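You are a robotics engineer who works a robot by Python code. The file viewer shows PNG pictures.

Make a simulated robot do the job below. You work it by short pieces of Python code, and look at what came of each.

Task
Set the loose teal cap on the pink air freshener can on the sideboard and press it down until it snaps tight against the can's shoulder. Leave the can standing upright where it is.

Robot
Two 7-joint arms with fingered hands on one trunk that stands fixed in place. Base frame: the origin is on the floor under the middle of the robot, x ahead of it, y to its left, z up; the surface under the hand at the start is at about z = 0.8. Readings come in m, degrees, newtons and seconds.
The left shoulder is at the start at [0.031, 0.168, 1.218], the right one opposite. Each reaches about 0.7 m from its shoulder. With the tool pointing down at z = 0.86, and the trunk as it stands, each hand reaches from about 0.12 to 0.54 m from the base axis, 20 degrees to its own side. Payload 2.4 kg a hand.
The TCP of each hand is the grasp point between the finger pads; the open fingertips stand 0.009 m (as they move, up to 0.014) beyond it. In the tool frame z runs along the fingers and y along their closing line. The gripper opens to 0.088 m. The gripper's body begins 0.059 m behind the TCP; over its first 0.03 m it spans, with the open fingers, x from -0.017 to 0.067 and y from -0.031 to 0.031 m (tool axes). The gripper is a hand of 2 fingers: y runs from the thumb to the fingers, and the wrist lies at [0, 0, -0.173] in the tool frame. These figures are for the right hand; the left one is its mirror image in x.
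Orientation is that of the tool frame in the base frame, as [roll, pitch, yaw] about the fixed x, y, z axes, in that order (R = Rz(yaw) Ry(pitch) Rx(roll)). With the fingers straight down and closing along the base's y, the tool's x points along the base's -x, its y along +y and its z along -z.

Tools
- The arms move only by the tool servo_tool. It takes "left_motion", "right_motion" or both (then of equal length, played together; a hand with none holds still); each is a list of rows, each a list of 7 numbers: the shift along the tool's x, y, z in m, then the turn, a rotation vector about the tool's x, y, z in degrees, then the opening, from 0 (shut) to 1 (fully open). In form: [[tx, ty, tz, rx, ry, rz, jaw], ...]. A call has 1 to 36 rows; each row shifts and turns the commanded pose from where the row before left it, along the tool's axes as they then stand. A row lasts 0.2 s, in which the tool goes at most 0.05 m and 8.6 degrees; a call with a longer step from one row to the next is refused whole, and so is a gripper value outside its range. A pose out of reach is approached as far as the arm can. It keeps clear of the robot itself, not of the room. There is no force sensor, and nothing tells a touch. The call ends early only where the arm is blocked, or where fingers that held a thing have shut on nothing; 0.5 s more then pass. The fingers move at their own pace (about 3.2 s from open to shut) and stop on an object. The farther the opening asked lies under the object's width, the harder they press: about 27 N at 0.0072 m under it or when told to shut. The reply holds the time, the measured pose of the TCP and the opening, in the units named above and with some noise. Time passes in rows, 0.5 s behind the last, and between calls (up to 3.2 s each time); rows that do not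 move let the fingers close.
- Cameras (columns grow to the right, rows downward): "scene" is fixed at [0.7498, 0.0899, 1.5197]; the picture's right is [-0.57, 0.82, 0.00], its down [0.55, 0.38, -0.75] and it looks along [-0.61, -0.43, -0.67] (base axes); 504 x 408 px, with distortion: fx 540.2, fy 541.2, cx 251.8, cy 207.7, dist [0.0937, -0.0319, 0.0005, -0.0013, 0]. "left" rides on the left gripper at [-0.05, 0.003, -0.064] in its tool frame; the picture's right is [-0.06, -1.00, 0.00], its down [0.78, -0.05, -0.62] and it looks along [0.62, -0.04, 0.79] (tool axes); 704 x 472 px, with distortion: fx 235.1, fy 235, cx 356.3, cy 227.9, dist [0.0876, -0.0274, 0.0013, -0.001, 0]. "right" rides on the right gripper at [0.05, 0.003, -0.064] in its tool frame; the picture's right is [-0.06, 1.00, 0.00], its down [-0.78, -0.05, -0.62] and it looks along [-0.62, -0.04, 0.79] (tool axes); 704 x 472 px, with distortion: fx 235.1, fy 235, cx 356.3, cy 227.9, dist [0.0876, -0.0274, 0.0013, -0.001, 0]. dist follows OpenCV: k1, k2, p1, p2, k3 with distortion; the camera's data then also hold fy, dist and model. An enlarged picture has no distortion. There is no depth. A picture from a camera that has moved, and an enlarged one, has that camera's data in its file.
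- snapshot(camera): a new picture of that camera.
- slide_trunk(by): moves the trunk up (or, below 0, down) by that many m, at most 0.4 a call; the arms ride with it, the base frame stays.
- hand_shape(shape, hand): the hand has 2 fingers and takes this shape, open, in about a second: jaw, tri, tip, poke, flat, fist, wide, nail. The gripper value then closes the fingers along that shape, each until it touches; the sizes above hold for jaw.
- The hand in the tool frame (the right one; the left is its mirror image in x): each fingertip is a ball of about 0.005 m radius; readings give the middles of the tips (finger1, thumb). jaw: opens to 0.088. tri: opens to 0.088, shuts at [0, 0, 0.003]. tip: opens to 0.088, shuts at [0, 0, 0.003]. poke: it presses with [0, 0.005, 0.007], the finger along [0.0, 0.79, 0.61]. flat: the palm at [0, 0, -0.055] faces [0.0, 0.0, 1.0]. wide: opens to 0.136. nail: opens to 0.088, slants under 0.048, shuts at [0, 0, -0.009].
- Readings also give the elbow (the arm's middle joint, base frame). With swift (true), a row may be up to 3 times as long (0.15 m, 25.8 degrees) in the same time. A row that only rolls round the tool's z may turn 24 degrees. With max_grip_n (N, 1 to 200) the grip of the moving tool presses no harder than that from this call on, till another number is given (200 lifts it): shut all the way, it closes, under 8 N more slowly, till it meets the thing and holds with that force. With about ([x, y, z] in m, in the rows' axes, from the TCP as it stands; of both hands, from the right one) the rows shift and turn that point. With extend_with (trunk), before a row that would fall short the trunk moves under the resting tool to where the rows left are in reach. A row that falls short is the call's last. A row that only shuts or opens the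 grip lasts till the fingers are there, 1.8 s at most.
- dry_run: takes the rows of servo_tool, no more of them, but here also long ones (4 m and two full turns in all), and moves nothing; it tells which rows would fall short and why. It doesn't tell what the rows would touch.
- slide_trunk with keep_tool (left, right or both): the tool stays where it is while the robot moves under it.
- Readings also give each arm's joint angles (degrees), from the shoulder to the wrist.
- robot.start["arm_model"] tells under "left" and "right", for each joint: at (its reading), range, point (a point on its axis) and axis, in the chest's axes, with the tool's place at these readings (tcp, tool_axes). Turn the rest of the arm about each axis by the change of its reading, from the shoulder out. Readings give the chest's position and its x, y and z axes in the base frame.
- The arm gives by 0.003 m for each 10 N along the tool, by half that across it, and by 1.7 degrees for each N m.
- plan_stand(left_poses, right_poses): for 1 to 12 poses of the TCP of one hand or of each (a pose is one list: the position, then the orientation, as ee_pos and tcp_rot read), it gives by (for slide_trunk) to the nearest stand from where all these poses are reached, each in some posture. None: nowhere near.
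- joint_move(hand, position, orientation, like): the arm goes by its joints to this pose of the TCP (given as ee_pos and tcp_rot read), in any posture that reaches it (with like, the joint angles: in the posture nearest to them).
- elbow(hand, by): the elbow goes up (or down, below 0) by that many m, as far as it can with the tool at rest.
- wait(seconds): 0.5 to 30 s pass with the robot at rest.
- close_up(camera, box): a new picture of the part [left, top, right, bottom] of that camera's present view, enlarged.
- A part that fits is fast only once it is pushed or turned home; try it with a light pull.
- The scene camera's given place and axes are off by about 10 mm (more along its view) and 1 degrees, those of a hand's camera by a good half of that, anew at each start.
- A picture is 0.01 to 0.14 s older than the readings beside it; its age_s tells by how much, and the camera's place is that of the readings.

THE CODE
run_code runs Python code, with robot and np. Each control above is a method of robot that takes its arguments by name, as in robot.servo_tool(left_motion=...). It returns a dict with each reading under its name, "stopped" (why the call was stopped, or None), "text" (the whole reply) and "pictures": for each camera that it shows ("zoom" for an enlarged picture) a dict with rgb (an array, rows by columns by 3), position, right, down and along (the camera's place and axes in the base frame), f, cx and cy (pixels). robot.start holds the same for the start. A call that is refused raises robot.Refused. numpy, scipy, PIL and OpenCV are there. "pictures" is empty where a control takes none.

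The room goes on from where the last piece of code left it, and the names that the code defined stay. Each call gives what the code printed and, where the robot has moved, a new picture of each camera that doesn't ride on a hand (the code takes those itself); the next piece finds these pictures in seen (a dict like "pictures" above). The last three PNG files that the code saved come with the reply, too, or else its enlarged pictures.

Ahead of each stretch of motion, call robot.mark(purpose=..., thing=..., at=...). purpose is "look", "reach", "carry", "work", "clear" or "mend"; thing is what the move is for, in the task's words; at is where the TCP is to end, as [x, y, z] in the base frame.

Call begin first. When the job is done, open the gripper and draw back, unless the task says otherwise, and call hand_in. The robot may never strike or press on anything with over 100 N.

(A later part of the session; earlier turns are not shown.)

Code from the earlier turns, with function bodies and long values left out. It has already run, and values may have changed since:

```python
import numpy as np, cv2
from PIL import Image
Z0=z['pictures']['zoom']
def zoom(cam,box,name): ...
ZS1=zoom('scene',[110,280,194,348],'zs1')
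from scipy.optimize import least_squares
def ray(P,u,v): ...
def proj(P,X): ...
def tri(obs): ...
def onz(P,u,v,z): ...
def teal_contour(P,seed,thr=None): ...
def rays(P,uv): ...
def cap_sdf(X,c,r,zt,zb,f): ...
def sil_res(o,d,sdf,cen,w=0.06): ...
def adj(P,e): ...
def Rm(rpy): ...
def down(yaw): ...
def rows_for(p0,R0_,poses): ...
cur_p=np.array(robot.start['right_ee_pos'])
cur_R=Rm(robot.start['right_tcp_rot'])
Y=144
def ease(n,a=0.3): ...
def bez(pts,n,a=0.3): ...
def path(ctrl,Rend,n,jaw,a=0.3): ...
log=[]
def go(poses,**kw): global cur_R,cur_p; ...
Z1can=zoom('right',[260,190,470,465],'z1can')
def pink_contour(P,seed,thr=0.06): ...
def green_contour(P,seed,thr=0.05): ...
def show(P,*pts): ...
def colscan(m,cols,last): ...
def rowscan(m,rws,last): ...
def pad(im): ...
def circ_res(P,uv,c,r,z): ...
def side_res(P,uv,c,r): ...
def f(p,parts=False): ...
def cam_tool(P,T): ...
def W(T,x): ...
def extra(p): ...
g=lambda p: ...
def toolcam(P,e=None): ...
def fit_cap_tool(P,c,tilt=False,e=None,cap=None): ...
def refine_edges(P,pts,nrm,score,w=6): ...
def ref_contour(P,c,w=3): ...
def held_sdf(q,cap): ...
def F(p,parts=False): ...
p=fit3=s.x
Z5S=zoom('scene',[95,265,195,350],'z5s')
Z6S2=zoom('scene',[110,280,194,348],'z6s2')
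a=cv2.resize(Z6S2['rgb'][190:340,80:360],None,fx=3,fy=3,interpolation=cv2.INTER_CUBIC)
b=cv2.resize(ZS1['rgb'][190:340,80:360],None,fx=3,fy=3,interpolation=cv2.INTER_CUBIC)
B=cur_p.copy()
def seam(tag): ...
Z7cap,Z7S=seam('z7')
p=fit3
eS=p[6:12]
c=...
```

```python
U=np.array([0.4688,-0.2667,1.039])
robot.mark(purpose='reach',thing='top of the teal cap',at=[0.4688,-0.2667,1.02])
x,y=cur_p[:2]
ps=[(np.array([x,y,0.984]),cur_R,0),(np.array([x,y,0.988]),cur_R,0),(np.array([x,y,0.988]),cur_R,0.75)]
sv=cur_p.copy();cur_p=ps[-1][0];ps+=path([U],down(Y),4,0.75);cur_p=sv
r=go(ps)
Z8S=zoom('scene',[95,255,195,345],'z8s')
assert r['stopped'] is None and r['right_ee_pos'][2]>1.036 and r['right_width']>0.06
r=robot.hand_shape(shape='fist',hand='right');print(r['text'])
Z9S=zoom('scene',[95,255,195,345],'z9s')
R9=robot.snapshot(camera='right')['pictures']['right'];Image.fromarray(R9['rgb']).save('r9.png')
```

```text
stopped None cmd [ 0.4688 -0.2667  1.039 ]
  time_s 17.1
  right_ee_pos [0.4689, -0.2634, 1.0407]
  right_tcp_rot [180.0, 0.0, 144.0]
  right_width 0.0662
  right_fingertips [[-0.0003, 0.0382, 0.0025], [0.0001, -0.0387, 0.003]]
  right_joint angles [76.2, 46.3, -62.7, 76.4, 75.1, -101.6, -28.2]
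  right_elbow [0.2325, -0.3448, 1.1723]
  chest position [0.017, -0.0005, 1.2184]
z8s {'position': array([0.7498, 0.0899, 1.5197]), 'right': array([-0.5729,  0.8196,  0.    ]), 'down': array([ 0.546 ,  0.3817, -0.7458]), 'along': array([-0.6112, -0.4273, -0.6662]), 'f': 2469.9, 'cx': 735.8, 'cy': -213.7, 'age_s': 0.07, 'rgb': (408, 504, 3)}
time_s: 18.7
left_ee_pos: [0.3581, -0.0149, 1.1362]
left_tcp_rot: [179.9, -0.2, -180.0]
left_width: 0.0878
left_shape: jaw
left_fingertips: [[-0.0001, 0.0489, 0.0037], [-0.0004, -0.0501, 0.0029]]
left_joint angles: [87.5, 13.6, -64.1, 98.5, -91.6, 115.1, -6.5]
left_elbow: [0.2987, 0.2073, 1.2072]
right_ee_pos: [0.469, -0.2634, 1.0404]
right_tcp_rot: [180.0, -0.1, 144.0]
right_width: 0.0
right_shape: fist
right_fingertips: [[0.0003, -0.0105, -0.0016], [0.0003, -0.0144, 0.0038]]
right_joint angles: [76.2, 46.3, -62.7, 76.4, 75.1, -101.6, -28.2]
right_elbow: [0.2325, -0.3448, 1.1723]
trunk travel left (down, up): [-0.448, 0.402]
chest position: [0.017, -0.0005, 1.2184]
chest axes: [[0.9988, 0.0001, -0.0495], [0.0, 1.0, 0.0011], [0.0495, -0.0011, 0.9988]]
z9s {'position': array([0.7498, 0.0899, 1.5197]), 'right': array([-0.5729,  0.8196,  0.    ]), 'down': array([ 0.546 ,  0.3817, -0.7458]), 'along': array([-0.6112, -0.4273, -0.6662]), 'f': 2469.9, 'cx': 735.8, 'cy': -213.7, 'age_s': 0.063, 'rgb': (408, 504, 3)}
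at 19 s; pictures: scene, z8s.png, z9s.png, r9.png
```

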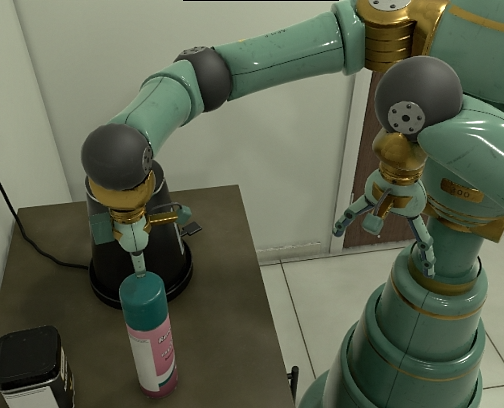

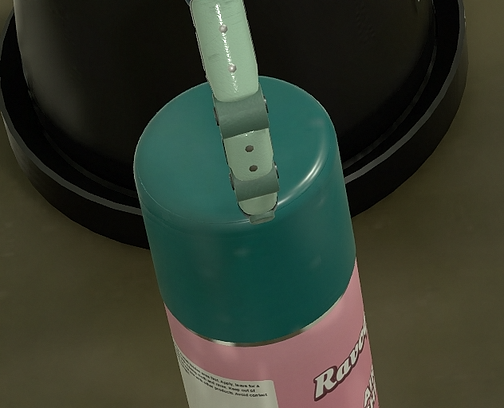

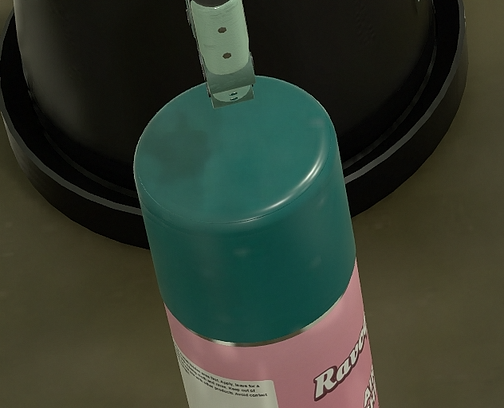

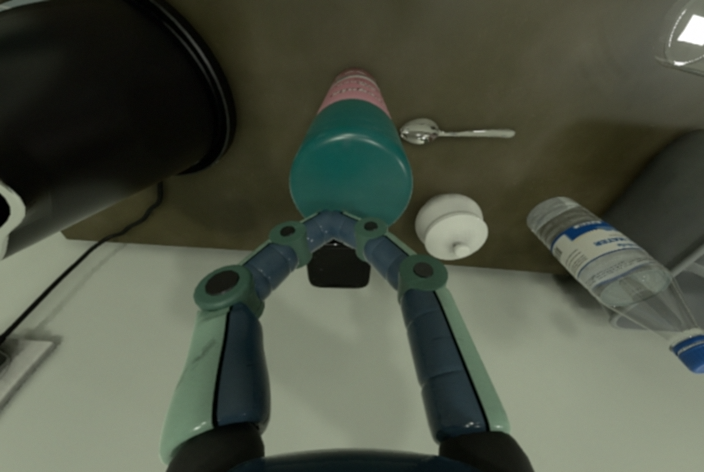

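```python
Z9cap=zoom('right',[240,85,470,290],'z9cap')
c9=ref_contour(Z9cap,green_contour(Z9cap,(345,150),0.07));c9=c9[c9[:,1]<280]
print(fit_cap_tool(Z9cap,c9[::8],False,fit3[12:18],fit3[:6]))
T9=(np.array(r['right_ee_pos']),Rm(r['right_tcp_rot']))
print(T9[1].inv().apply(np.r_[fit3[24:26],1.017]-T9[0]))
Q=toolcam(Z9cap,fit3[12:18]);im=show(Z9cap,c9[::3])
for u,v in proj(Q,np.array(r['right_fingertips'])): cv2.circle(im,(int(u),int(v)),3,(255,0,0),-1)
Image.fromarray(im).save('c.png')
```

```text
z9cap {'position': array([ 0.4298, -0.2319,  1.1058]), 'right': array([0.6352, 0.7724, 0.0006]), 'down': array([ 0.608 , -0.5005,  0.6163]), 'along': array([ 0.4764, -0.3911, -0.7875]), 'f': 553.5, 'cx': 354.5, 'cy': 328.3, 'age_s': 0.053, 'rgb': (474, 704, 3)}
code18:9: RuntimeWarning: invalid value encountered in divide
  sel=(np.abs(t-t[k])<1.6);out.append(p+n*np.sum(t[sel]*gq[sel]**2)/np.sum(gq[sel]**2))
(array([-0.0008, -0.0017, -0.0237]), array([-0.0023,  1.019 ]), np.float64(2.351701584861754))
[-0.0002 -0.0026  0.0234]
at 19 s; pictures: z9cap.png, c.png
```

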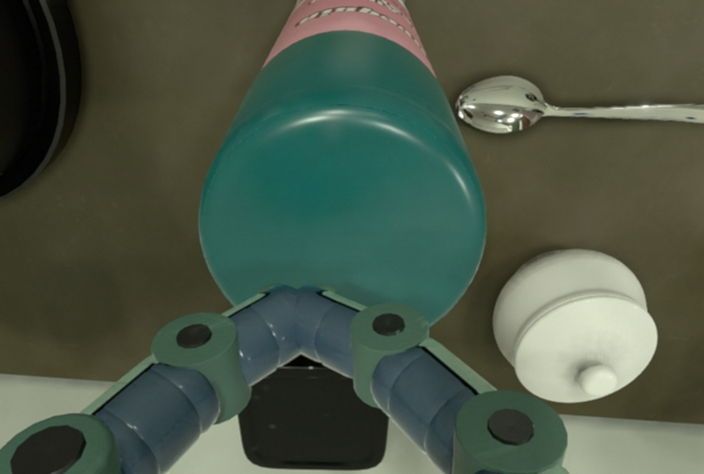

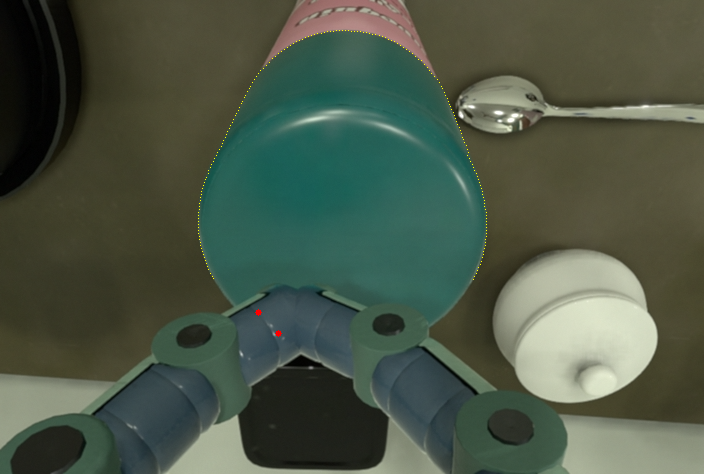

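```python
d=robot.dry_run(right_motion=[[0,0,0,0,0,0,0]]);print(d['text'])
print({k:v for k,v in d.items() if k not in('pictures','text')})
Z9b=zoom('right',[240,160,470,315],'z9b')
```

```text
every row is in reach
right fingertips at the last pose, as now bent (base frame): [[0.462, -0.274, 1.041], [0.459, -0.278, 1.036]]
{'stopped': None, 'every row is in reach': '', 'right fingertips at the last pose, as now bent (base frame)': [[0.462, -0.274, 1.041], [0.459, -0.278, 1.036]]}
z9b {'position': array([ 0.4298, -0.2319,  1.1058]), 'right': array([0.6352, 0.7724, 0.0006]), 'down': array([ 0.608 , -0.5005,  0.6163]), 'along': array([ 0.4764, -0.3911, -0.7875]), 'f': 724.8, 'cx': 355.3, 'cy': 208.1, 'age_s': 0.053, 'rgb': (474, 704, 3)}
at 19 s; pictures: scene, z9b.png
```

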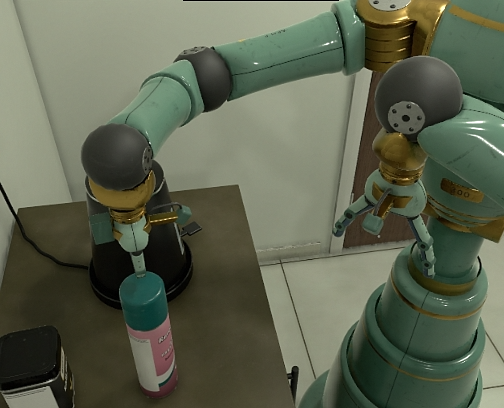

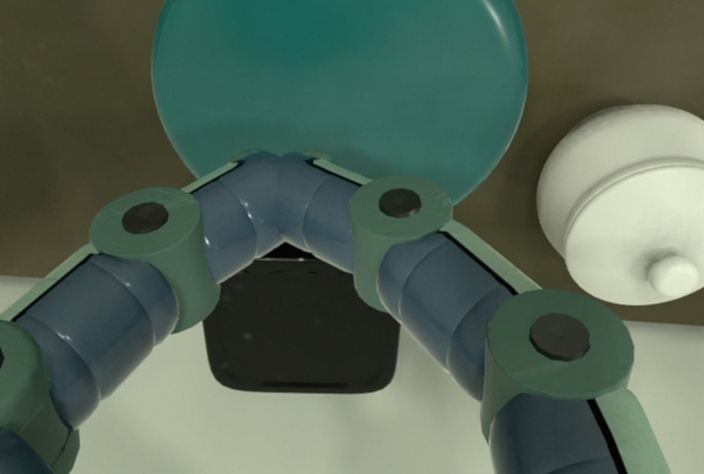

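```python
robot.mark(purpose='reach',thing='top of the teal cap',at=[0.469,-0.264,1.03])
r=go(path([cur_p+cur_R.apply([-0.0005,0.0,0.010])],cur_R,3,0))
Z10=zoom('right',[240,100,470,300],'z10')
```

```text
stopped None cmd [ 0.4692 -0.267   1.029 ]
  time_s 19.8
  right_ee_pos [0.4682, -0.2652, 1.0297]
  right_tcp_rot [180.0, -0.1, 144.0]
  right_width 0.0
  right_fingertips [[0.0001, -0.01, -0.0593], [0.0001, -0.0053, -0.0049]]
  right_joint angles [74.9, 46.4, -62.9, 76.1, 74.5, -100.2, -28.6]
  right_elbow [0.2283, -0.3474, 1.1679]
  chest position [0.017, -0.0005, 1.2184]
z10 {'position': array([ 0.4293, -0.233 ,  1.0932]), 'right': array([0.6372, 0.7706, 0.0013]), 'down': array([ 0.6049, -0.5011,  0.6188]), 'along': array([ 0.4775, -0.3937, -0.7855]), 'f': 565.7, 'cx': 354.5, 'cy': 301.6, 'age_s': 0.047, 'rgb': (474, 704, 3)}
at 20 s; pictures: scene, z10.png
```

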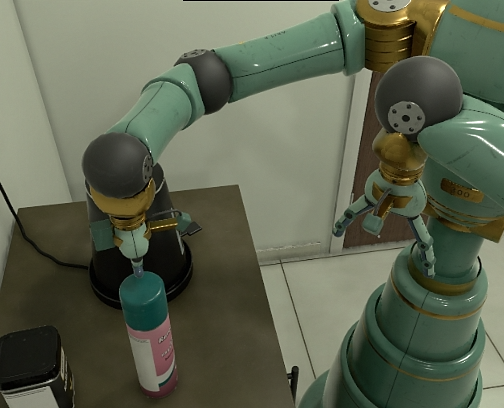

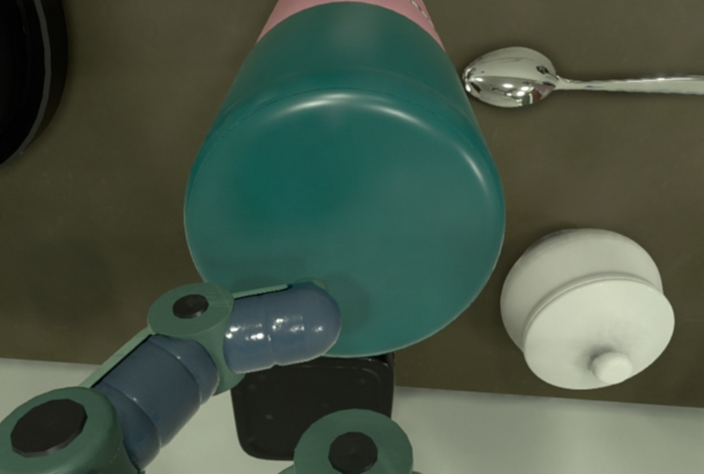

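```python
c10=ref_contour(Z10,green_contour(Z10,(345,150),0.07));c10=c10[(c10[:,1]<270)&(c10[:,1]>5)]
q=fit_cap_tool(Z10,c10[::8],False,fit3[12:18],fit3[:6]);print(q)
cx,cy,ct=q[0];assert abs(cx)<0.003 and abs(cy)<0.003 and 0.010<-ct<0.016
A=cur_p+cur_R.apply([cx,cy+0.009,-ct-0.003]);B=A-[0,0,0.002+0.017]
robot.mark(purpose='work',thing='teal cap',at=B.tolist())
ps=path([[A[0],A[1],cur_p[2]-0.002],A],cur_R,3,0)
ps+=[(A+(B-A)*t,cur_R,0) for t in(0.16,0.33,0.5,0.66,0.81,0.93,1.0)]
r=go(ps)
Z11cap,Z11S=seam('z11')
```

```text
(array([ 0.0001, -0.0011, -0.0135]), array([0.0099, 0.0396]), np.float64(0.4920733521982782))
stopped None cmd [ 0.4738 -0.2605  0.9995]
  time_s 22.3
  right_ee_pos [0.4713, -0.2598, 1.0149]
  right_tcp_rot [-179.8, 0.3, 144.0]
  right_width 0.0
  right_fingertips [[0.0002, -0.0078, -0.0609], [0.0, 0.0017, -0.0069]]
  right_joint angles [73.6, 44.1, -63.6, 73.2, 72.7, -98.1, -29.3]
  right_elbow [0.2358, -0.3367, 1.1631]
  chest position [0.0114, -0.0001, 1.2189]
z11cap {'position': array([ 0.4334, -0.2273,  1.0782]), 'right': array([ 0.6359,  0.7717, -0.002 ]), 'down': array([ 0.6038, -0.4959,  0.6242]), 'along': array([ 0.4808, -0.3982, -0.7812]), 'f': 422.6, 'cx': 353.6, 'cy': 258.9, 'age_s': 0.056, 'rgb': (474, 704, 3)}
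z11s2 {'position': array([0.7498, 0.0899, 1.5197]), 'right': array([-0.5729,  0.8196,  0.    ]), 'down': array([ 0.546 ,  0.3817, -0.7458]), 'along': array([-0.6112, -0.4273, -0.6662]), 'f': 3271.1, 'cx': 850.7, 'cy': -433.4, 'age_s': 0.099, 'rgb': (408, 504, 3)}
at 22 s; pictures: scene, z11cap.png, z11s2.png, c.png
```

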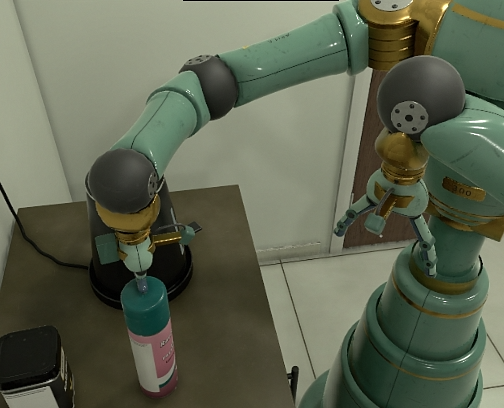

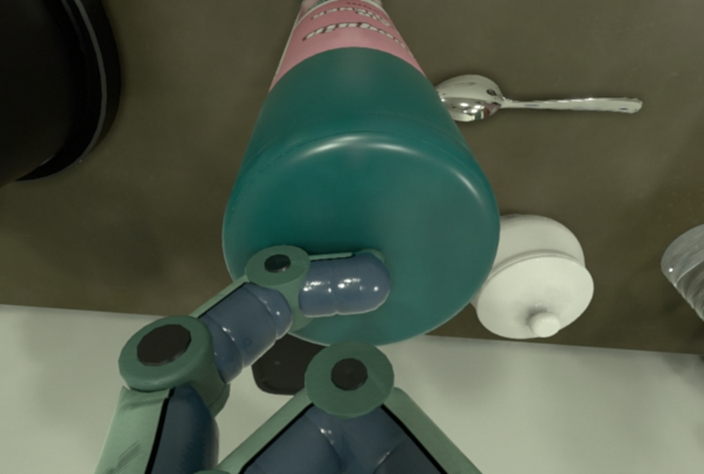

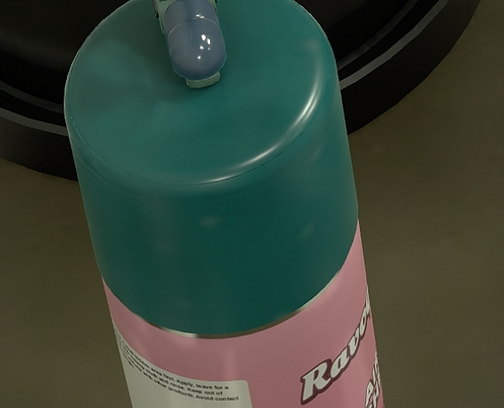

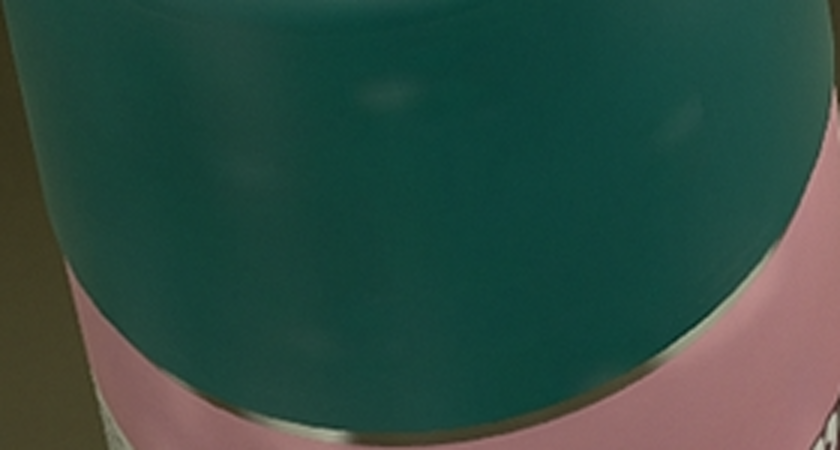

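```python
Z11a=zoom('scene',[110,280,250,408],'z11a')
Z11b=zoom('scene',[115,340,199,408],'z11b')
Image.fromarray(np.hstack([Z0['rgb'],Z11a['rgb'],((Z0['rgb'].astype(int)+Z11a['rgb'])//2).astype(np.uint8)])).save('c.png')
c11=ref_contour(Z11cap,green_contour(Z11cap,(360,100),0.07));c11=c11[(c11[:,1]<240)|(c11[:,0]>410)&(c11[:,1]<340)];c11=c11[np.isfinite(c11).all(1)]
print(fit_cap_tool(Z11cap,c11[::8],True,fit3[12:18],fit3[:6]))
print(r['chest axes'])
def band(P,cols):
    im=P['rgb'].astype(np.float32);s=(im[...,0]-im[...,1])/(im.sum(2)+10);out=[]
    for u in cols:
        col=s[:,u-1:u+2].mean(1);v1=np.nonzero((col>0.05)&(np.arange(len(col))>240))[0][0]
        seg=col[v1-14:v1+4]
        out.append(np.sum((seg>-0.17)&(seg<0.05)))
    return np.mean(out)/P['f']*0.72*1000
print('band mm',band(Z6S2,range(190,270,4)),band(Z7S,range(190,270,4)),band(Z8S,range(240,300,3)),band(Z9S,range(240,300,3)),band(Z11S,range(200,280,4)))
```

```text
z11a {'position': array([0.7498, 0.0899, 1.5197]), 'right': array([-0.5729,  0.8196,  0.    ]), 'down': array([ 0.546 ,  0.3817, -0.7458]), 'along': array([-0.6112, -0.4273, -0.6662]), 'f': 1752.1, 'cx': 482.4, 'cy': -232.2, 'age_s': 0.099, 'rgb': (408, 504, 3)}
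z11b {'position': array([0.7498, 0.0899, 1.5197]), 'right': array([-0.5729,  0.8196,  0.    ]), 'down': array([ 0.546 ,  0.3817, -0.7458]), 'along': array([-0.6112, -0.4273, -0.6662]), 'f': 3274.3, 'cx': 819.1, 'cy': -789.4, 'age_s': 0.099, 'rgb': (408, 504, 3)}
(array([-0.0002,  0.0024,  0.0028]), array([2.4952, 0.8319]), np.float64(0.41363807446891604))
[[0.999, -0.0001, -0.0454], [0.0001, 1.0, 0.0], [0.0454, 0.0, 0.999]]
band mm 1.0785362722020118 1.0675308000366848 1.107737155350419 1.0785861775780397 0.8914432453914585
at 22 s; pictures: z11a.png, z11b.png, c.png
```

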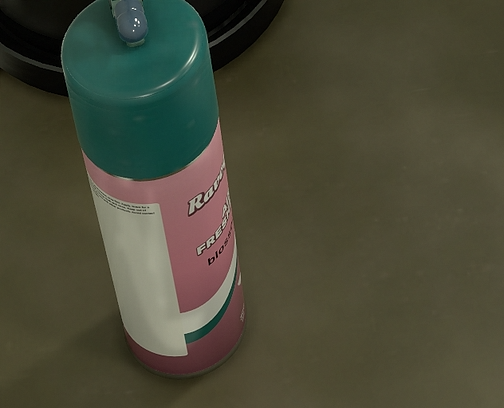

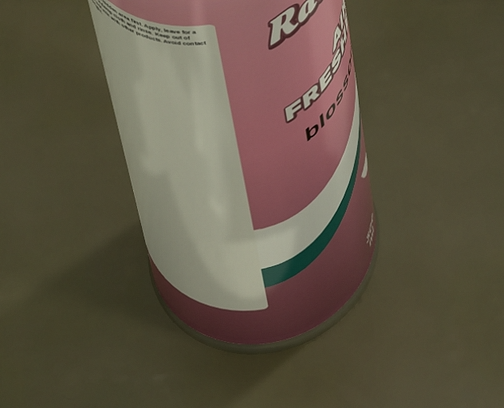

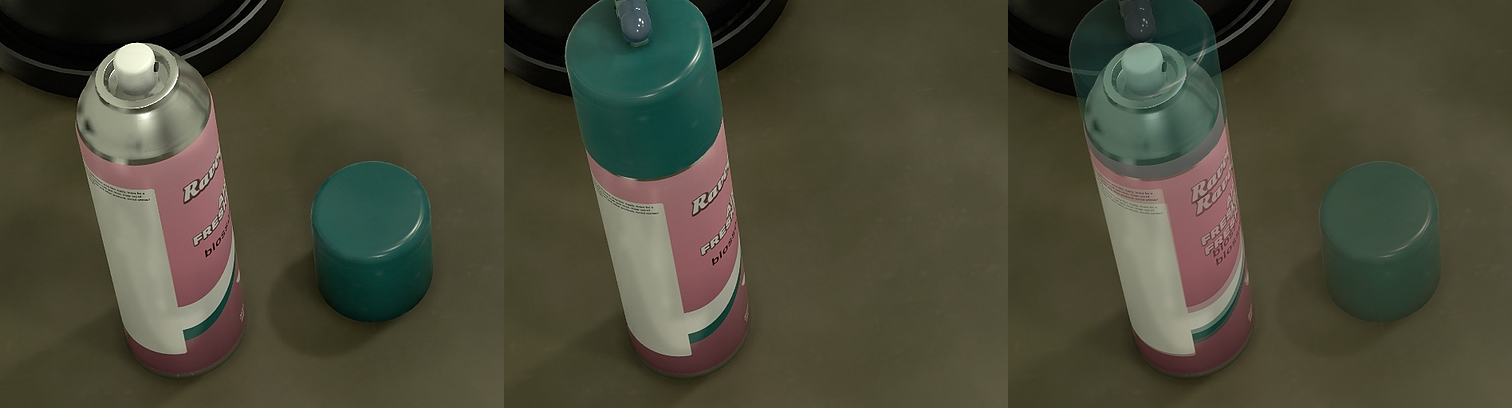

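```python
A=cur_p+cur_R.apply([0,-0.009,0.0005])
robot.mark(purpose='mend',thing='pink air freshener can',at=[float(A[0]),float(A[1]),1.014])
r=go(path([A],cur_R,5,0));print(r['chest axes'])
Z12cap,Z12S=seam('z12')
print('band',band(Z12S,range(190,270,4)))
def capfit(P,seed=(360,100)):
    c=ref_contour(P,green_contour(P,seed,0.07));c=c[np.isfinite(c).all(1)];c=c[(c[:,1]<240)|(c[:,0]>410)&(c[:,1]<340)]
    return fit_cap_tool(P,c[::8],True,fit3[12:18],fit3[:6])
print(capfit(Z12cap))
```

```text
stopped None cmd [ 0.4685 -0.2678  0.999 ]
  time_s 23.9
  right_ee_pos [0.4683, -0.2661, 1.013]
  right_tcp_rot [-179.9, 0.4, 144.1]
  right_width 0.0
  right_fingertips [[-0.0002, -0.0062, -0.0611], [0.0002, 0.0046, -0.0083]]
  right_joint angles [73.0, 45.6, -63.2, 74.3, 73.1, -97.8, -29.7]
  right_elbow [0.2292, -0.3432, 1.1608]
  chest position [0.0117, -0.0003, 1.2188]
[[0.999, -0.0001, -0.0456], [0.0001, 1.0, 0.0001], [0.0456, -0.0001, 0.999]]
z12cap {'position': array([ 0.4298, -0.2332,  1.0782]), 'right': array([ 0.6371,  0.7707, -0.0003]), 'down': array([ 0.6031, -0.4982,  0.6229]), 'along': array([ 0.48  , -0.3971, -0.7822]), 'f': 422.6, 'cx': 353.6, 'cy': 258.9, 'age_s': 0.048, 'rgb': (474, 704, 3)}
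z12s2 {'position': array([0.7498, 0.0899, 1.5197]), 'right': array([-0.5729,  0.8196,  0.    ]), 'down': array([ 0.546 ,  0.3817, -0.7458]), 'along': array([-0.6112, -0.4273, -0.6662]), 'f': 3271.1, 'cx': 850.7, 'cy': -433.4, 'age_s': 0.058, 'rgb': (408, 504, 3)}
band 0.9684815505487452
(array([-0.0002,  0.0041,  0.0034]), array([1.0832, 1.0867]), np.float64(0.41401997198502366))
at 24 s; pictures: scene, z12cap.png, z12s2.png, c.png
```

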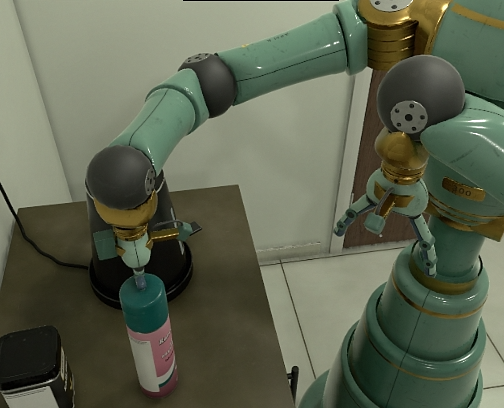

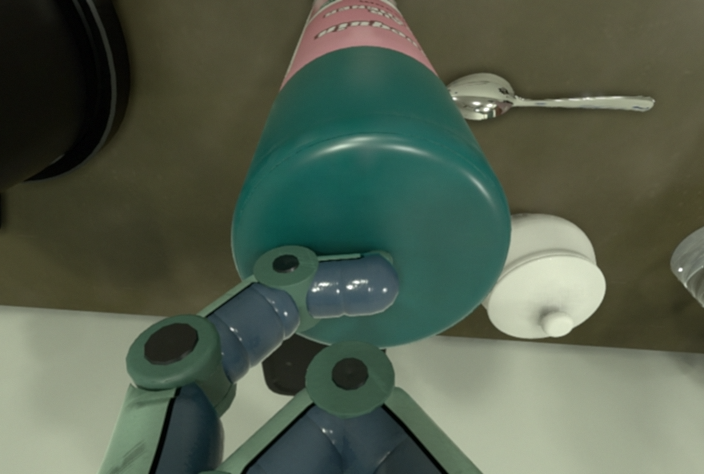

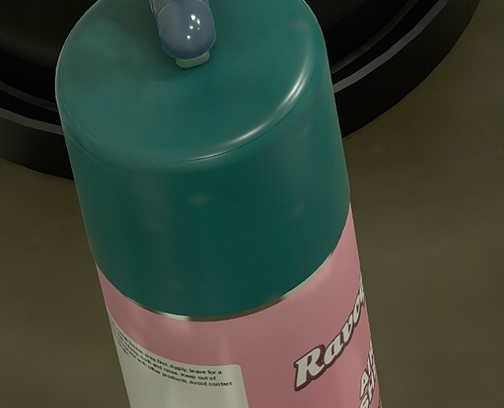

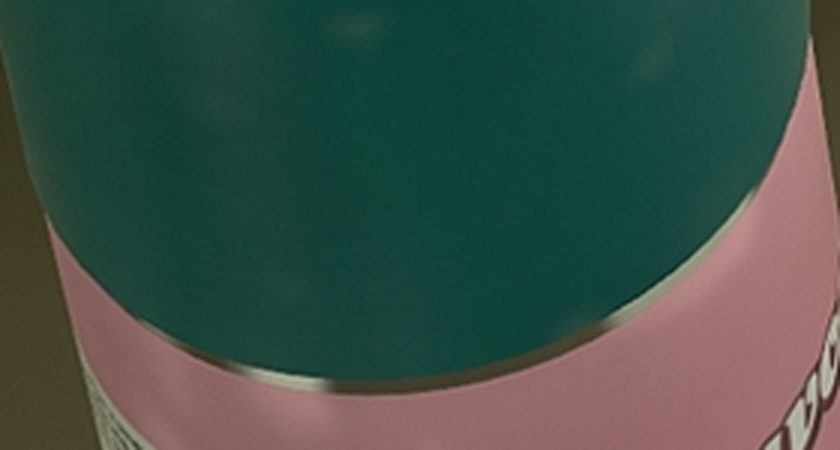

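```python
A=cur_p+cur_R.apply([0,-0.0065,0.0055])
robot.mark(purpose='work',thing='teal cap',at=[float(A[0]),float(A[1]),1.01])
r=go(path([cur_p+cur_R.apply([0,-0.005,0.002]),A],cur_R,5,0));print(r['chest axes'])
Z13cap,Z13S=seam('z13')
print('band',band(Z13S,range(190,270,4)))
print(capfit(Z13cap))
```

```text
stopped stopped in row 5 (right hand): the arm was blocked; the commanded pose is now the measured one cmd [ 0.4647 -0.273   0.9935]
  time_s 25.6
  right_ee_pos [0.4663, -0.2709, 1.0151]
  right_tcp_rot [179.9, 0.5, 144.1]
  right_width 0.0
  right_fingertips [[-0.0002, -0.0062, -0.0611], [0.0008, 0.0025, -0.0059]]
  right_joint angles [72.5, 47.3, -62.6, 76.4, 73.4, -98.0, -29.5]
  right_elbow [0.2252, -0.3515, 1.1584]
  chest position [0.0158, -0.0002, 1.2168]
[[0.9988, 0.0003, -0.0486], [-0.0003, 1.0, 0.0003], [0.0486, -0.0003, 0.9988]]
z13cap {'position': array([ 0.4259, -0.2388,  1.0791]), 'right': array([0.6362, 0.7716, 0.0027]), 'down': array([ 0.6   , -0.4969,  0.627 ]), 'along': array([ 0.4851, -0.3973, -0.7791]), 'f': 422.6, 'cx': 353.6, 'cy': 258.9, 'age_s': 0.03, 'rgb': (474, 704, 3)}
z13s2 {'position': array([0.7498, 0.0899, 1.5197]), 'right': array([-0.5729,  0.8196,  0.    ]), 'down': array([ 0.546 ,  0.3817, -0.7458]), 'along': array([-0.6112, -0.4273, -0.6662]), 'f': 3271.1, 'cx': 850.7, 'cy': -433.4, 'age_s': 0.107, 'rgb': (408, 504, 3)}
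band 1.155574577359298
(array([-0.0001,  0.004 ,  0.0019]), array([-0.2853,  1.5921]), np.float64(0.43105436198349145))
at 26 s; pictures: scene, z13cap.png, z13s2.png, c.png
```

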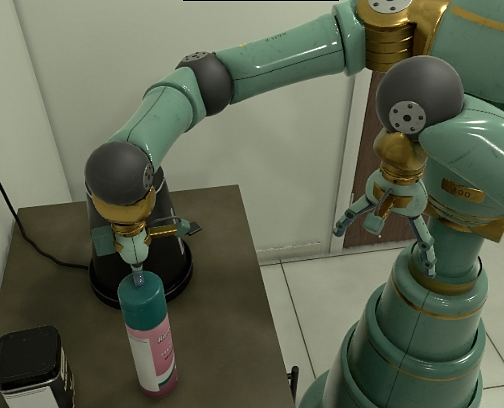

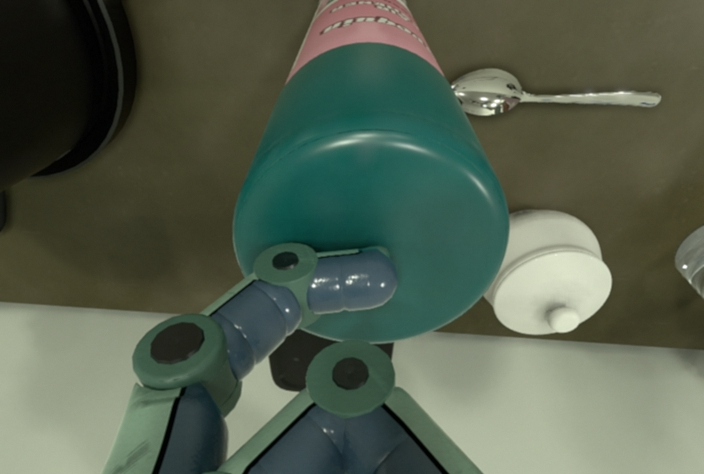

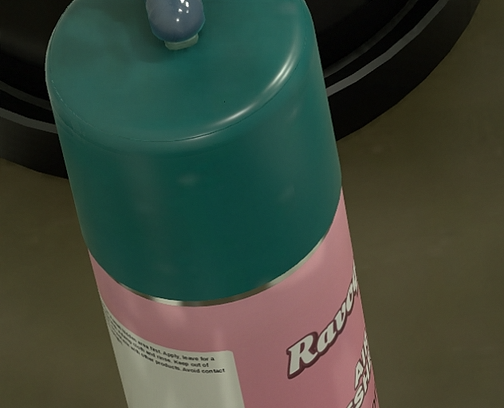

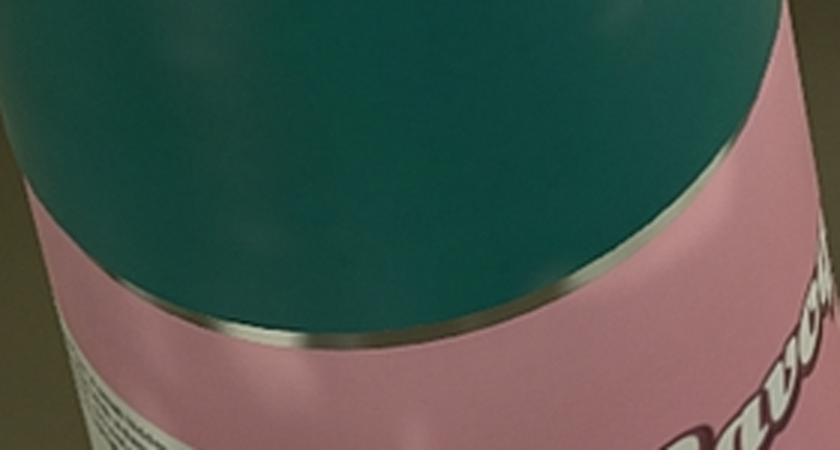

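```python
cur_p=np.array(r['right_ee_pos']);cur_R=Rm(r['right_tcp_rot'])
U=np.array([0.4678,-0.2660,1.039])
robot.mark(purpose='reach',thing='teal cap',at=[0.4678,-0.266,0.997])
r=go(path([cur_p+[-0.001,0.0015,0.012],U],down(Y),5,0))
assert r['stopped'] is None and r['right_ee_pos'][2]>1.036
r=robot.hand_shape(shape='jaw',hand='right');print(r['right_fingertips'],r['right_width'],r['right_ee_pos'],r['time_s'])
Z14cap,Z14S=seam('z14')
print('band',band(Z14S,range(190,270,4)))
```

```text
stopped None cmd [ 0.4678 -0.266   1.039 ]
  time_s 27.2
  right_ee_pos [0.4673, -0.2691, 1.0351]
  right_tcp_rot [179.8, -0.2, 144.1]
  right_width 0.0
  right_fingertips [[0.0003, -0.0074, -0.0617], [-0.0004, -0.0059, -0.0045]]
  right_joint angles [74.7, 46.9, -61.6, 76.7, 74.5, -101.3, -28.8]
  right_elbow [0.2295, -0.3507, 1.1678]
  chest position [0.0165, -0.0009, 1.2193]
Traceback (most recent call last):
  File "code33", line 5, in <module>
    assert r['stopped'] is None and r['right_ee_pos'][2]>1.036
           ^^^^^^^^^^^^^^^^^^^^^^^^^^^^^^^^^^^^^^^^^^^^^^^^^^^
AssertionError
at 27 s; pictures: scene
```

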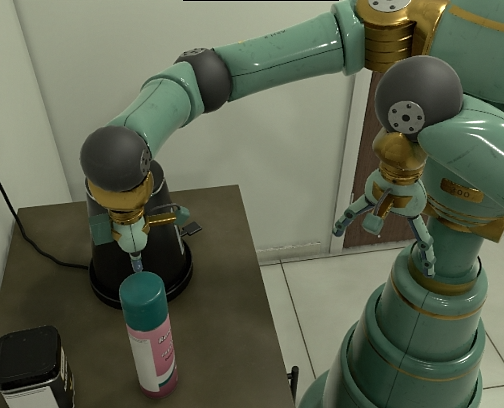

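```python
r=robot.hand_shape(shape='jaw',hand='right');print(r['right_fingertips'],r['right_width'],r['right_ee_pos'],r['right_tcp_rot'],r['time_s'])
Z14cap,Z14S=seam('z14')
print('band',band(Z14S,range(190,270,4)))
print(capfit(Z14cap))
```

```text
[[-0.0001, 0.0419, 0.0078], [0.0, -0.0567, -0.0002]] 0.088 [0.4675, -0.269, 1.0349] [179.8, -0.2, 144.1] 28.1
z14cap {'position': array([ 0.4274, -0.2366,  1.1   ]), 'right': array([0.6372, 0.7707, 0.0035]), 'down': array([ 0.6054, -0.5034,  0.6166]), 'along': array([ 0.477 , -0.3908, -0.7873]), 'f': 422.6, 'cx': 353.6, 'cy': 258.9, 'age_s': 0.052, 'rgb': (474, 704, 3)}
z14s2 {'position': array([0.7498, 0.0899, 1.5197]), 'right': array([-0.5729,  0.8196,  0.    ]), 'down': array([ 0.546 ,  0.3817, -0.7458]), 'along': array([-0.6112, -0.4273, -0.6662]), 'f': 3271.1, 'cx': 850.7, 'cy': -433.4, 'age_s': 0.096, 'rgb': (408, 504, 3)}
band 1.1115526886979914
(array([-0.0012,  0.003 , -0.0183]), array([0.2481, 1.7146]), np.float64(0.28840707340128313))
at 28 s; pictures: scene, z14cap.png, z14s2.png, c.png
```

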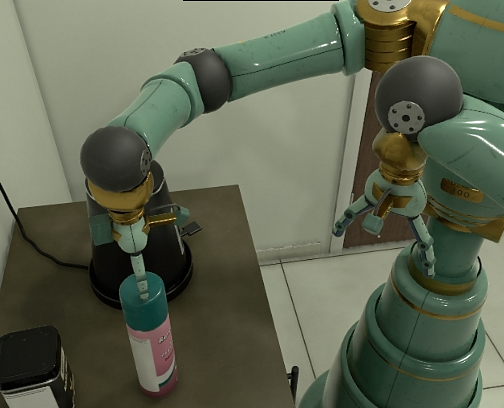

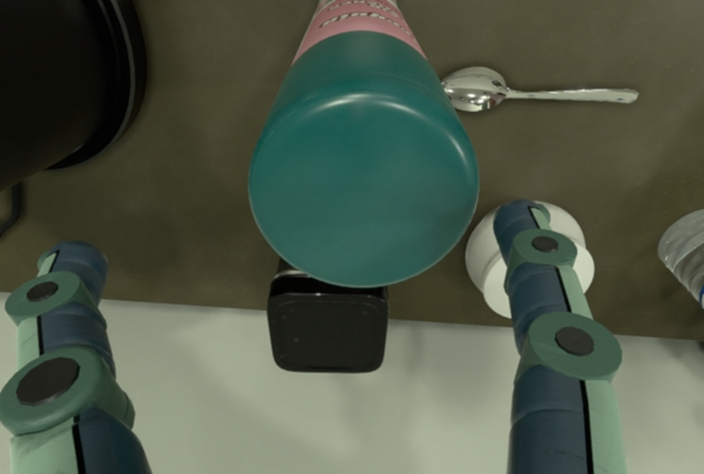

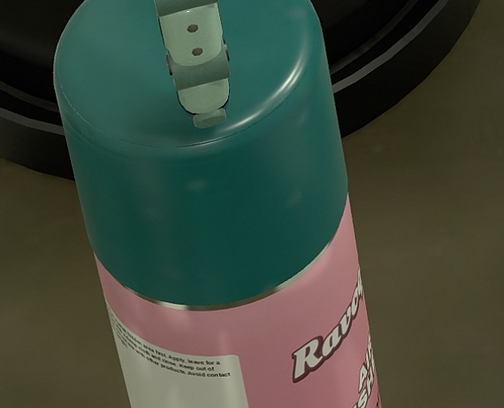

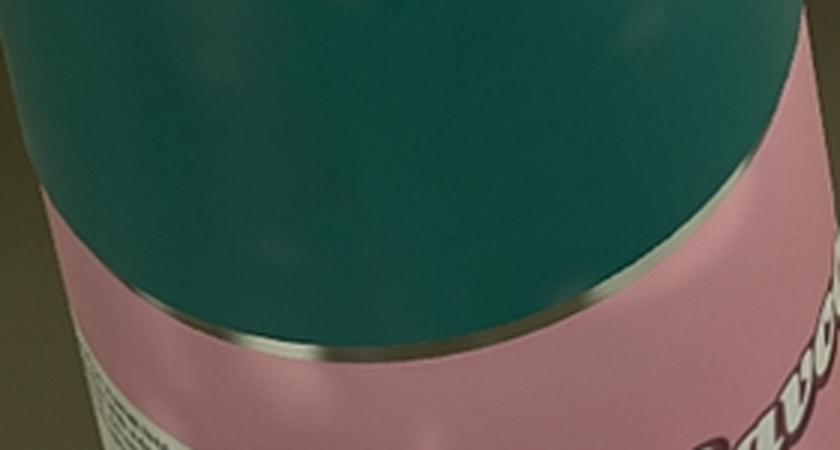

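```python
cur_p=np.array(r['right_ee_pos']);cur_R=down(Y)
G=cur_p+cur_R.apply([-0.0005,0.0032,0.037])
robot.mark(purpose='reach',thing='teal cap',at=G.tolist())
r=go(path([[G[0],G[1],1.025],G],cur_R,5,[1,1,0.93,0.86,0.79]))
Z15cap,Z15S=seam('z15')
c=ref_contour(Z15cap,green_contour(Z15cap,(350,130),0.07));c=c[np.isfinite(c).all(1)];c=c[((c[:,1]<205)|((c[:,1]>350)&(c[:,1]<430)))&(c[:,0]>195)&(c[:,0]<500)]
print(fit_cap_tool(Z15cap,c[::8],True,fit3[12:18],fit3[:6]))
```

```text
stopped None cmd [ 0.4698 -0.2667  0.9979]
  time_s 29.6
  right_ee_pos [0.4691, -0.266, 0.9968]
  right_tcp_rot [179.8, -0.2, 144.1]
  right_width 0.0714
  right_fingertips [[-0.0002, 0.0378, 0.0043], [0.0004, -0.0381, 0.0037]]
  right_joint angles [70.8, 45.7, -62.5, 74.6, 72.4, -96.4, -29.7]
  right_elbow [0.2278, -0.3456, 1.153]
  chest position [0.0165, -0.0008, 1.2193]
z15cap {'position': array([ 0.4302, -0.2357,  1.063 ]), 'right': array([0.6361, 0.7716, 0.0026]), 'down': array([ 0.6071, -0.5025,  0.6154]), 'along': array([ 0.4762, -0.39  , -0.7882]), 'f': 422.6, 'cx': 353.6, 'cy': 258.9, 'age_s': 0.045, 'rgb': (474, 704, 3)}
z15s2 {'position': array([0.7498, 0.0899, 1.5197]), 'right': array([-0.5729,  0.8196,  0.    ]), 'down': array([ 0.546 ,  0.3817, -0.7458]), 'along': array([-0.6112, -0.4273, -0.6662]), 'f': 3271.1, 'cx': 850.7, 'cy': -433.4, 'age_s': 0.055, 'rgb': (408, 504, 3)}
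(array([ 0.0019, -0.0002,  0.0183]), array([0.4391, 0.069 ]), np.float64(0.486230404648427))
at 30 s; pictures: scene, z15cap.png, z15s2.png, c.png
```

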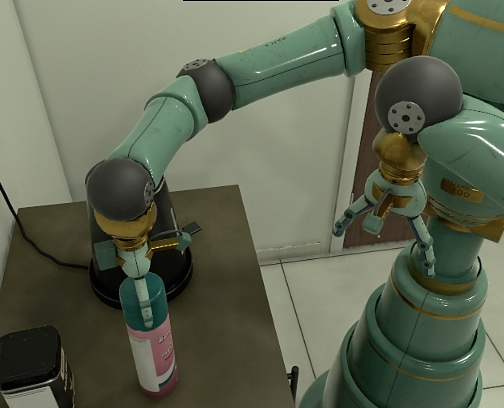

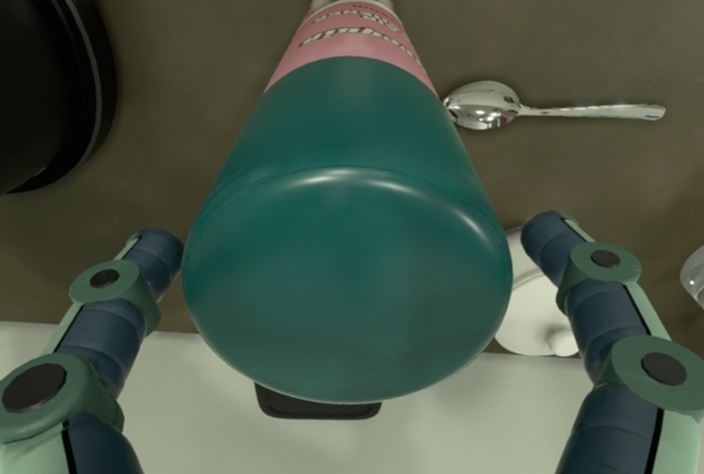

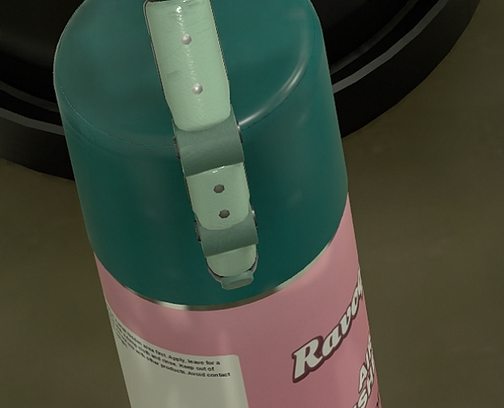

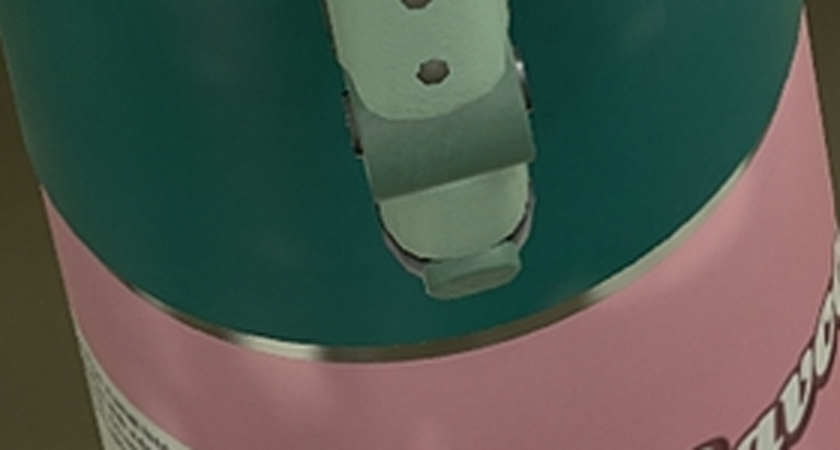

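```python
Z15b=zoom('scene',[115,340,199,408],'z15b')
G=cur_p+cur_R.apply([0.001,0,0]);Up=G+[0,0,0.005]
robot.mark(purpose='work',thing='teal cap',at=Up.tolist())
ps=[(G,cur_R,0.72),(G,cur_R,0.0)]+[(G+(Up-G)*t,cur_R,0) for t in (0.25,0.7,1)]
r=go(ps,max_grip_n=10)
Z16cap,Z16S=seam('z16')
Z16b=zoom('scene',[115,340,199,408],'z16b')
print('band',band(Z16S,range(190,270,4)))
Image.fromarray(np.vstack([np.hstack([Z15S['rgb'],Z16S['rgb']]),np.hstack([Z15b['rgb'],Z16b['rgb']])])).save('d.png')
```

```text
z15b {'position': array([0.7498, 0.0899, 1.5197]), 'right': array([-0.5729,  0.8196,  0.    ]), 'down': array([ 0.546 ,  0.3817, -0.7458]), 'along': array([-0.6112, -0.4273, -0.6662]), 'f': 3274.3, 'cx': 819.1, 'cy': -789.4, 'age_s': 0.055, 'rgb': (408, 504, 3)}
stopped None cmd [ 0.469  -0.2661  1.0029]
  time_s 31.8
  right_ee_pos [0.4704, -0.2639, 1.0017]
  right_tcp_rot [179.8, -0.2, 144.1]
  right_width 0.051
  right_fingertips [[-0.0006, 0.03, 0.0041], [0.0002, -0.0326, 0.003]]
  right_joint angles [71.0, 45.8, -62.3, 75.4, 72.6, -97.1, -29.1]
  right_elbow [0.2265, -0.3447, 1.1555]
  chest position [0.0169, -0.001, 1.2193]
z16cap {'position': array([ 0.4297, -0.2333,  1.0659]), 'right': array([0.6381, 0.77  , 0.0025]), 'down': array([ 0.6058, -0.504 ,  0.6156]), 'along': array([ 0.4752, -0.3913, -0.788 ]), 'f': 422.6, 'cx': 353.6, 'cy': 258.9, 'age_s': 0.035, 'rgb': (474, 704, 3)}
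z16s2 {'position': array([0.7498, 0.0899, 1.5197]), 'right': array([-0.5729,  0.8196,  0.    ]), 'down': array([ 0.546 ,  0.3817, -0.7458]), 'along': array([-0.6112, -0.4273, -0.6662]), 'f': 3271.1, 'cx': 850.7, 'cy': -433.4, 'age_s': 0.045, 'rgb': (408, 504, 3)}
z16b {'position': array([0.7498, 0.0899, 1.5197]), 'right': array([-0.5729,  0.8196,  0.    ]), 'down': array([ 0.546 ,  0.3817, -0.7458]), 'along': array([-0.6112, -0.4273, -0.6662]), 'f': 3274.3, 'cx': 819.1, 'cy': -789.4, 'age_s': 0.045, 'rgb': (408, 504, 3)}
band 1.0455198557060317
at 32 s; pictures: scene, c.png, z16b.png, d.png
```

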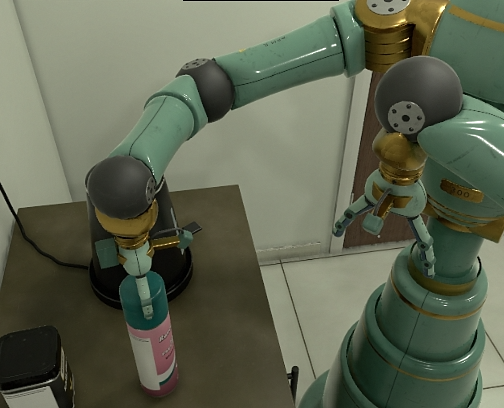

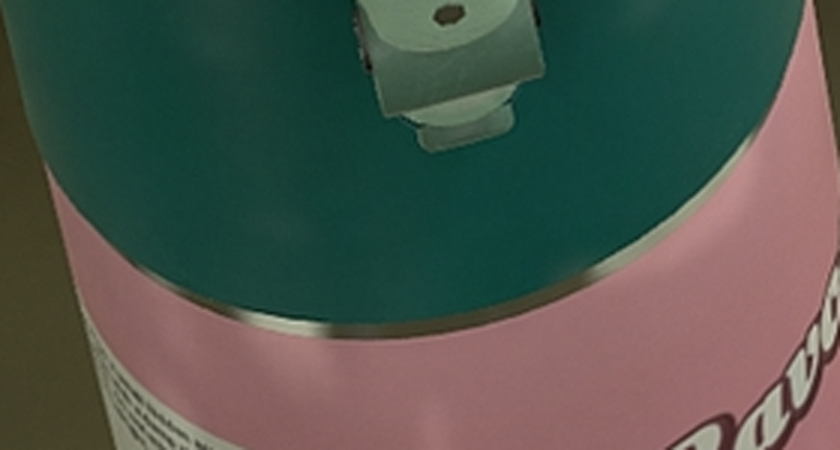

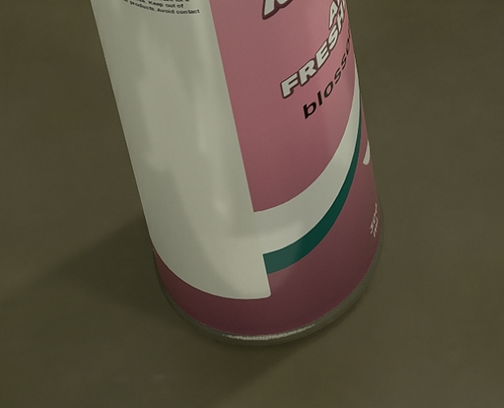

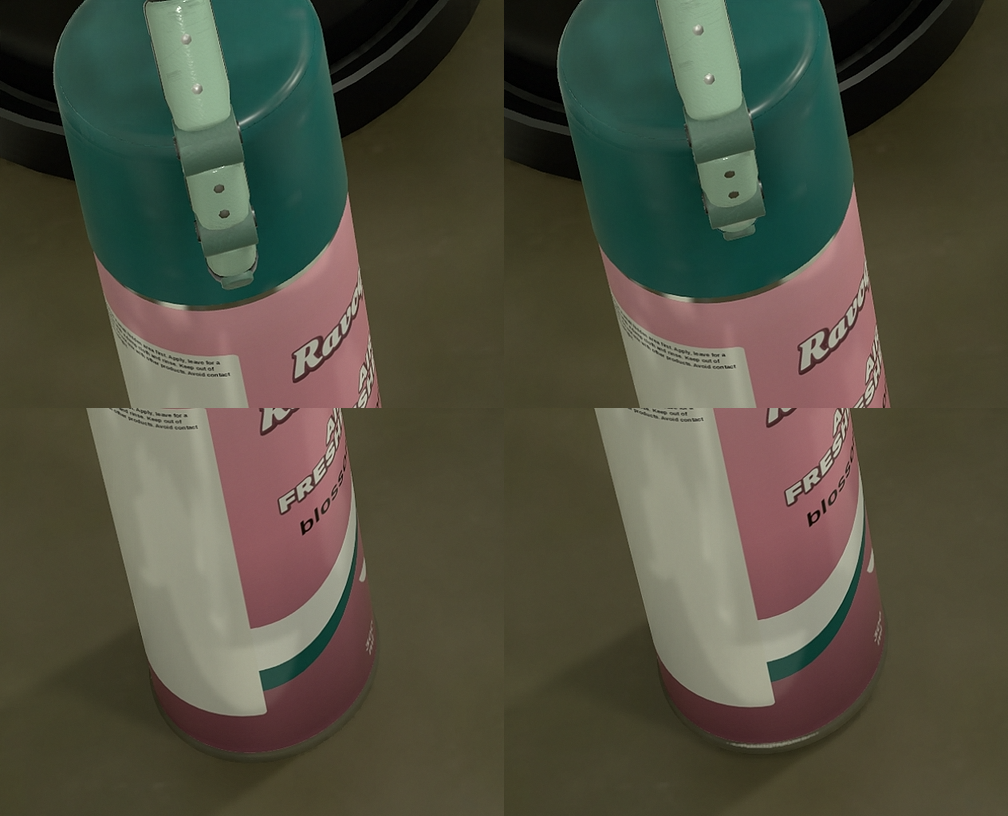

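```python
D=G-[0,0,0.0005]
robot.mark(purpose='work',thing='pink air freshener can',at=D.tolist())
r=go([(cur_p+(D-cur_p)*t,cur_R,0) for t in (0.35,0.8,1)])
E=np.array([0.375,-0.205,1.075])
robot.mark(purpose='clear',thing='teal cap',at=E.tolist())
ps=[(cur_p.copy(),cur_R,0.8)]+path([[D[0],D[1],1.06],[D[0]-0.01,D[1]+0.007,1.075],E],cur_R,8,np.minimum(1,np.linspace(0.86,1.28,8)))
r=go(ps,max_grip_n=200)
R17=robot.snapshot(camera='right')['pictures']['right']
uv=proj(adj(R17,fit3[12:18]),[0.4676,-0.2656,0.975])[0];print(uv)
Z17=zoom('right',[int(uv[0]-90),int(uv[1]-65),int(uv[0]+90),int(min(472,uv[1]+70))],'z17')
Z17a=zoom('scene',[80,260,230,408],'z17a')
Z17S=zoom('scene',[110,280,194,348],'z17s');print(band(Z17S,range(190,270,4)))
```

```text
stopped None cmd [ 0.469  -0.2661  0.9974]
  time_s 32.5
  right_ee_pos [0.4695, -0.266, 0.9983]
  right_tcp_rot [179.8, -0.1, 144.1]
  right_width 0.0505
  right_fingertips [[-0.0006, 0.03, 0.0041], [0.0002, -0.0326, 0.003]]
  right_joint angles [70.6, 45.9, -62.4, 75.3, 72.4, -96.5, -29.3]
  right_elbow [0.23, -0.346, 1.1519]
  chest position [0.0167, -0.001, 1.2193]
stopped None cmd [ 0.375 -0.205  1.075]
  time_s 35.6
  right_ee_pos [0.3746, -0.2039, 1.0748]
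  right_tcp_rot [179.8, 0.0, 143.9]
  right_width 0.0877
  right_fingertips [[0.0004, 0.0496, 0.0029], [0.0003, -0.0499, 0.0024]]
  right_joint angles [79.8, 56.3, -66.6, 110.5, 87.6, -104.0, -1.5]
  right_elbow [0.199, -0.3781, 1.1887]
  chest position [0.0162, -0.0013, 1.2165]
[367.3335 252.7891]
z17 {'position': array([ 0.3361, -0.1732,  1.1389]), 'right': array([0.636 , 0.7716, 0.0022]), 'down': array([ 0.6068, -0.5019,  0.6163]), 'along': array([ 0.4767, -0.3907, -0.7875]), 'f': 833.2, 'cx': 314.8, 'cy': 144.6, 'age_s': 0.024, 'rgb': (474, 704, 3)}
z17a {'position': array([0.7498, 0.0899, 1.5197]), 'right': array([-0.5729,  0.8196,  0.    ]), 'down': array([ 0.546 ,  0.3817, -0.7458]), 'along': array([-0.6112, -0.4273, -0.6662]), 'f': 1512.2, 'cx': 519.7, 'cy': -144.5, 'age_s': 0.101, 'rgb': (408, 504, 3)}
z17s {'position': array([0.7498, 0.0899, 1.5197]), 'right': array([-0.5729,  0.8196,  0.    ]), 'down': array([ 0.546 ,  0.3817, -0.7458]), 'along': array([-0.6112, -0.4273, -0.6662]), 'f': 3271.1, 'cx': 850.7, 'cy': -433.4, 'age_s': 0.101, 'rgb': (408, 504, 3)}
1.0455198557060317
at 36 s; pictures: scene, z17.png, z17a.png, z17s.png
```

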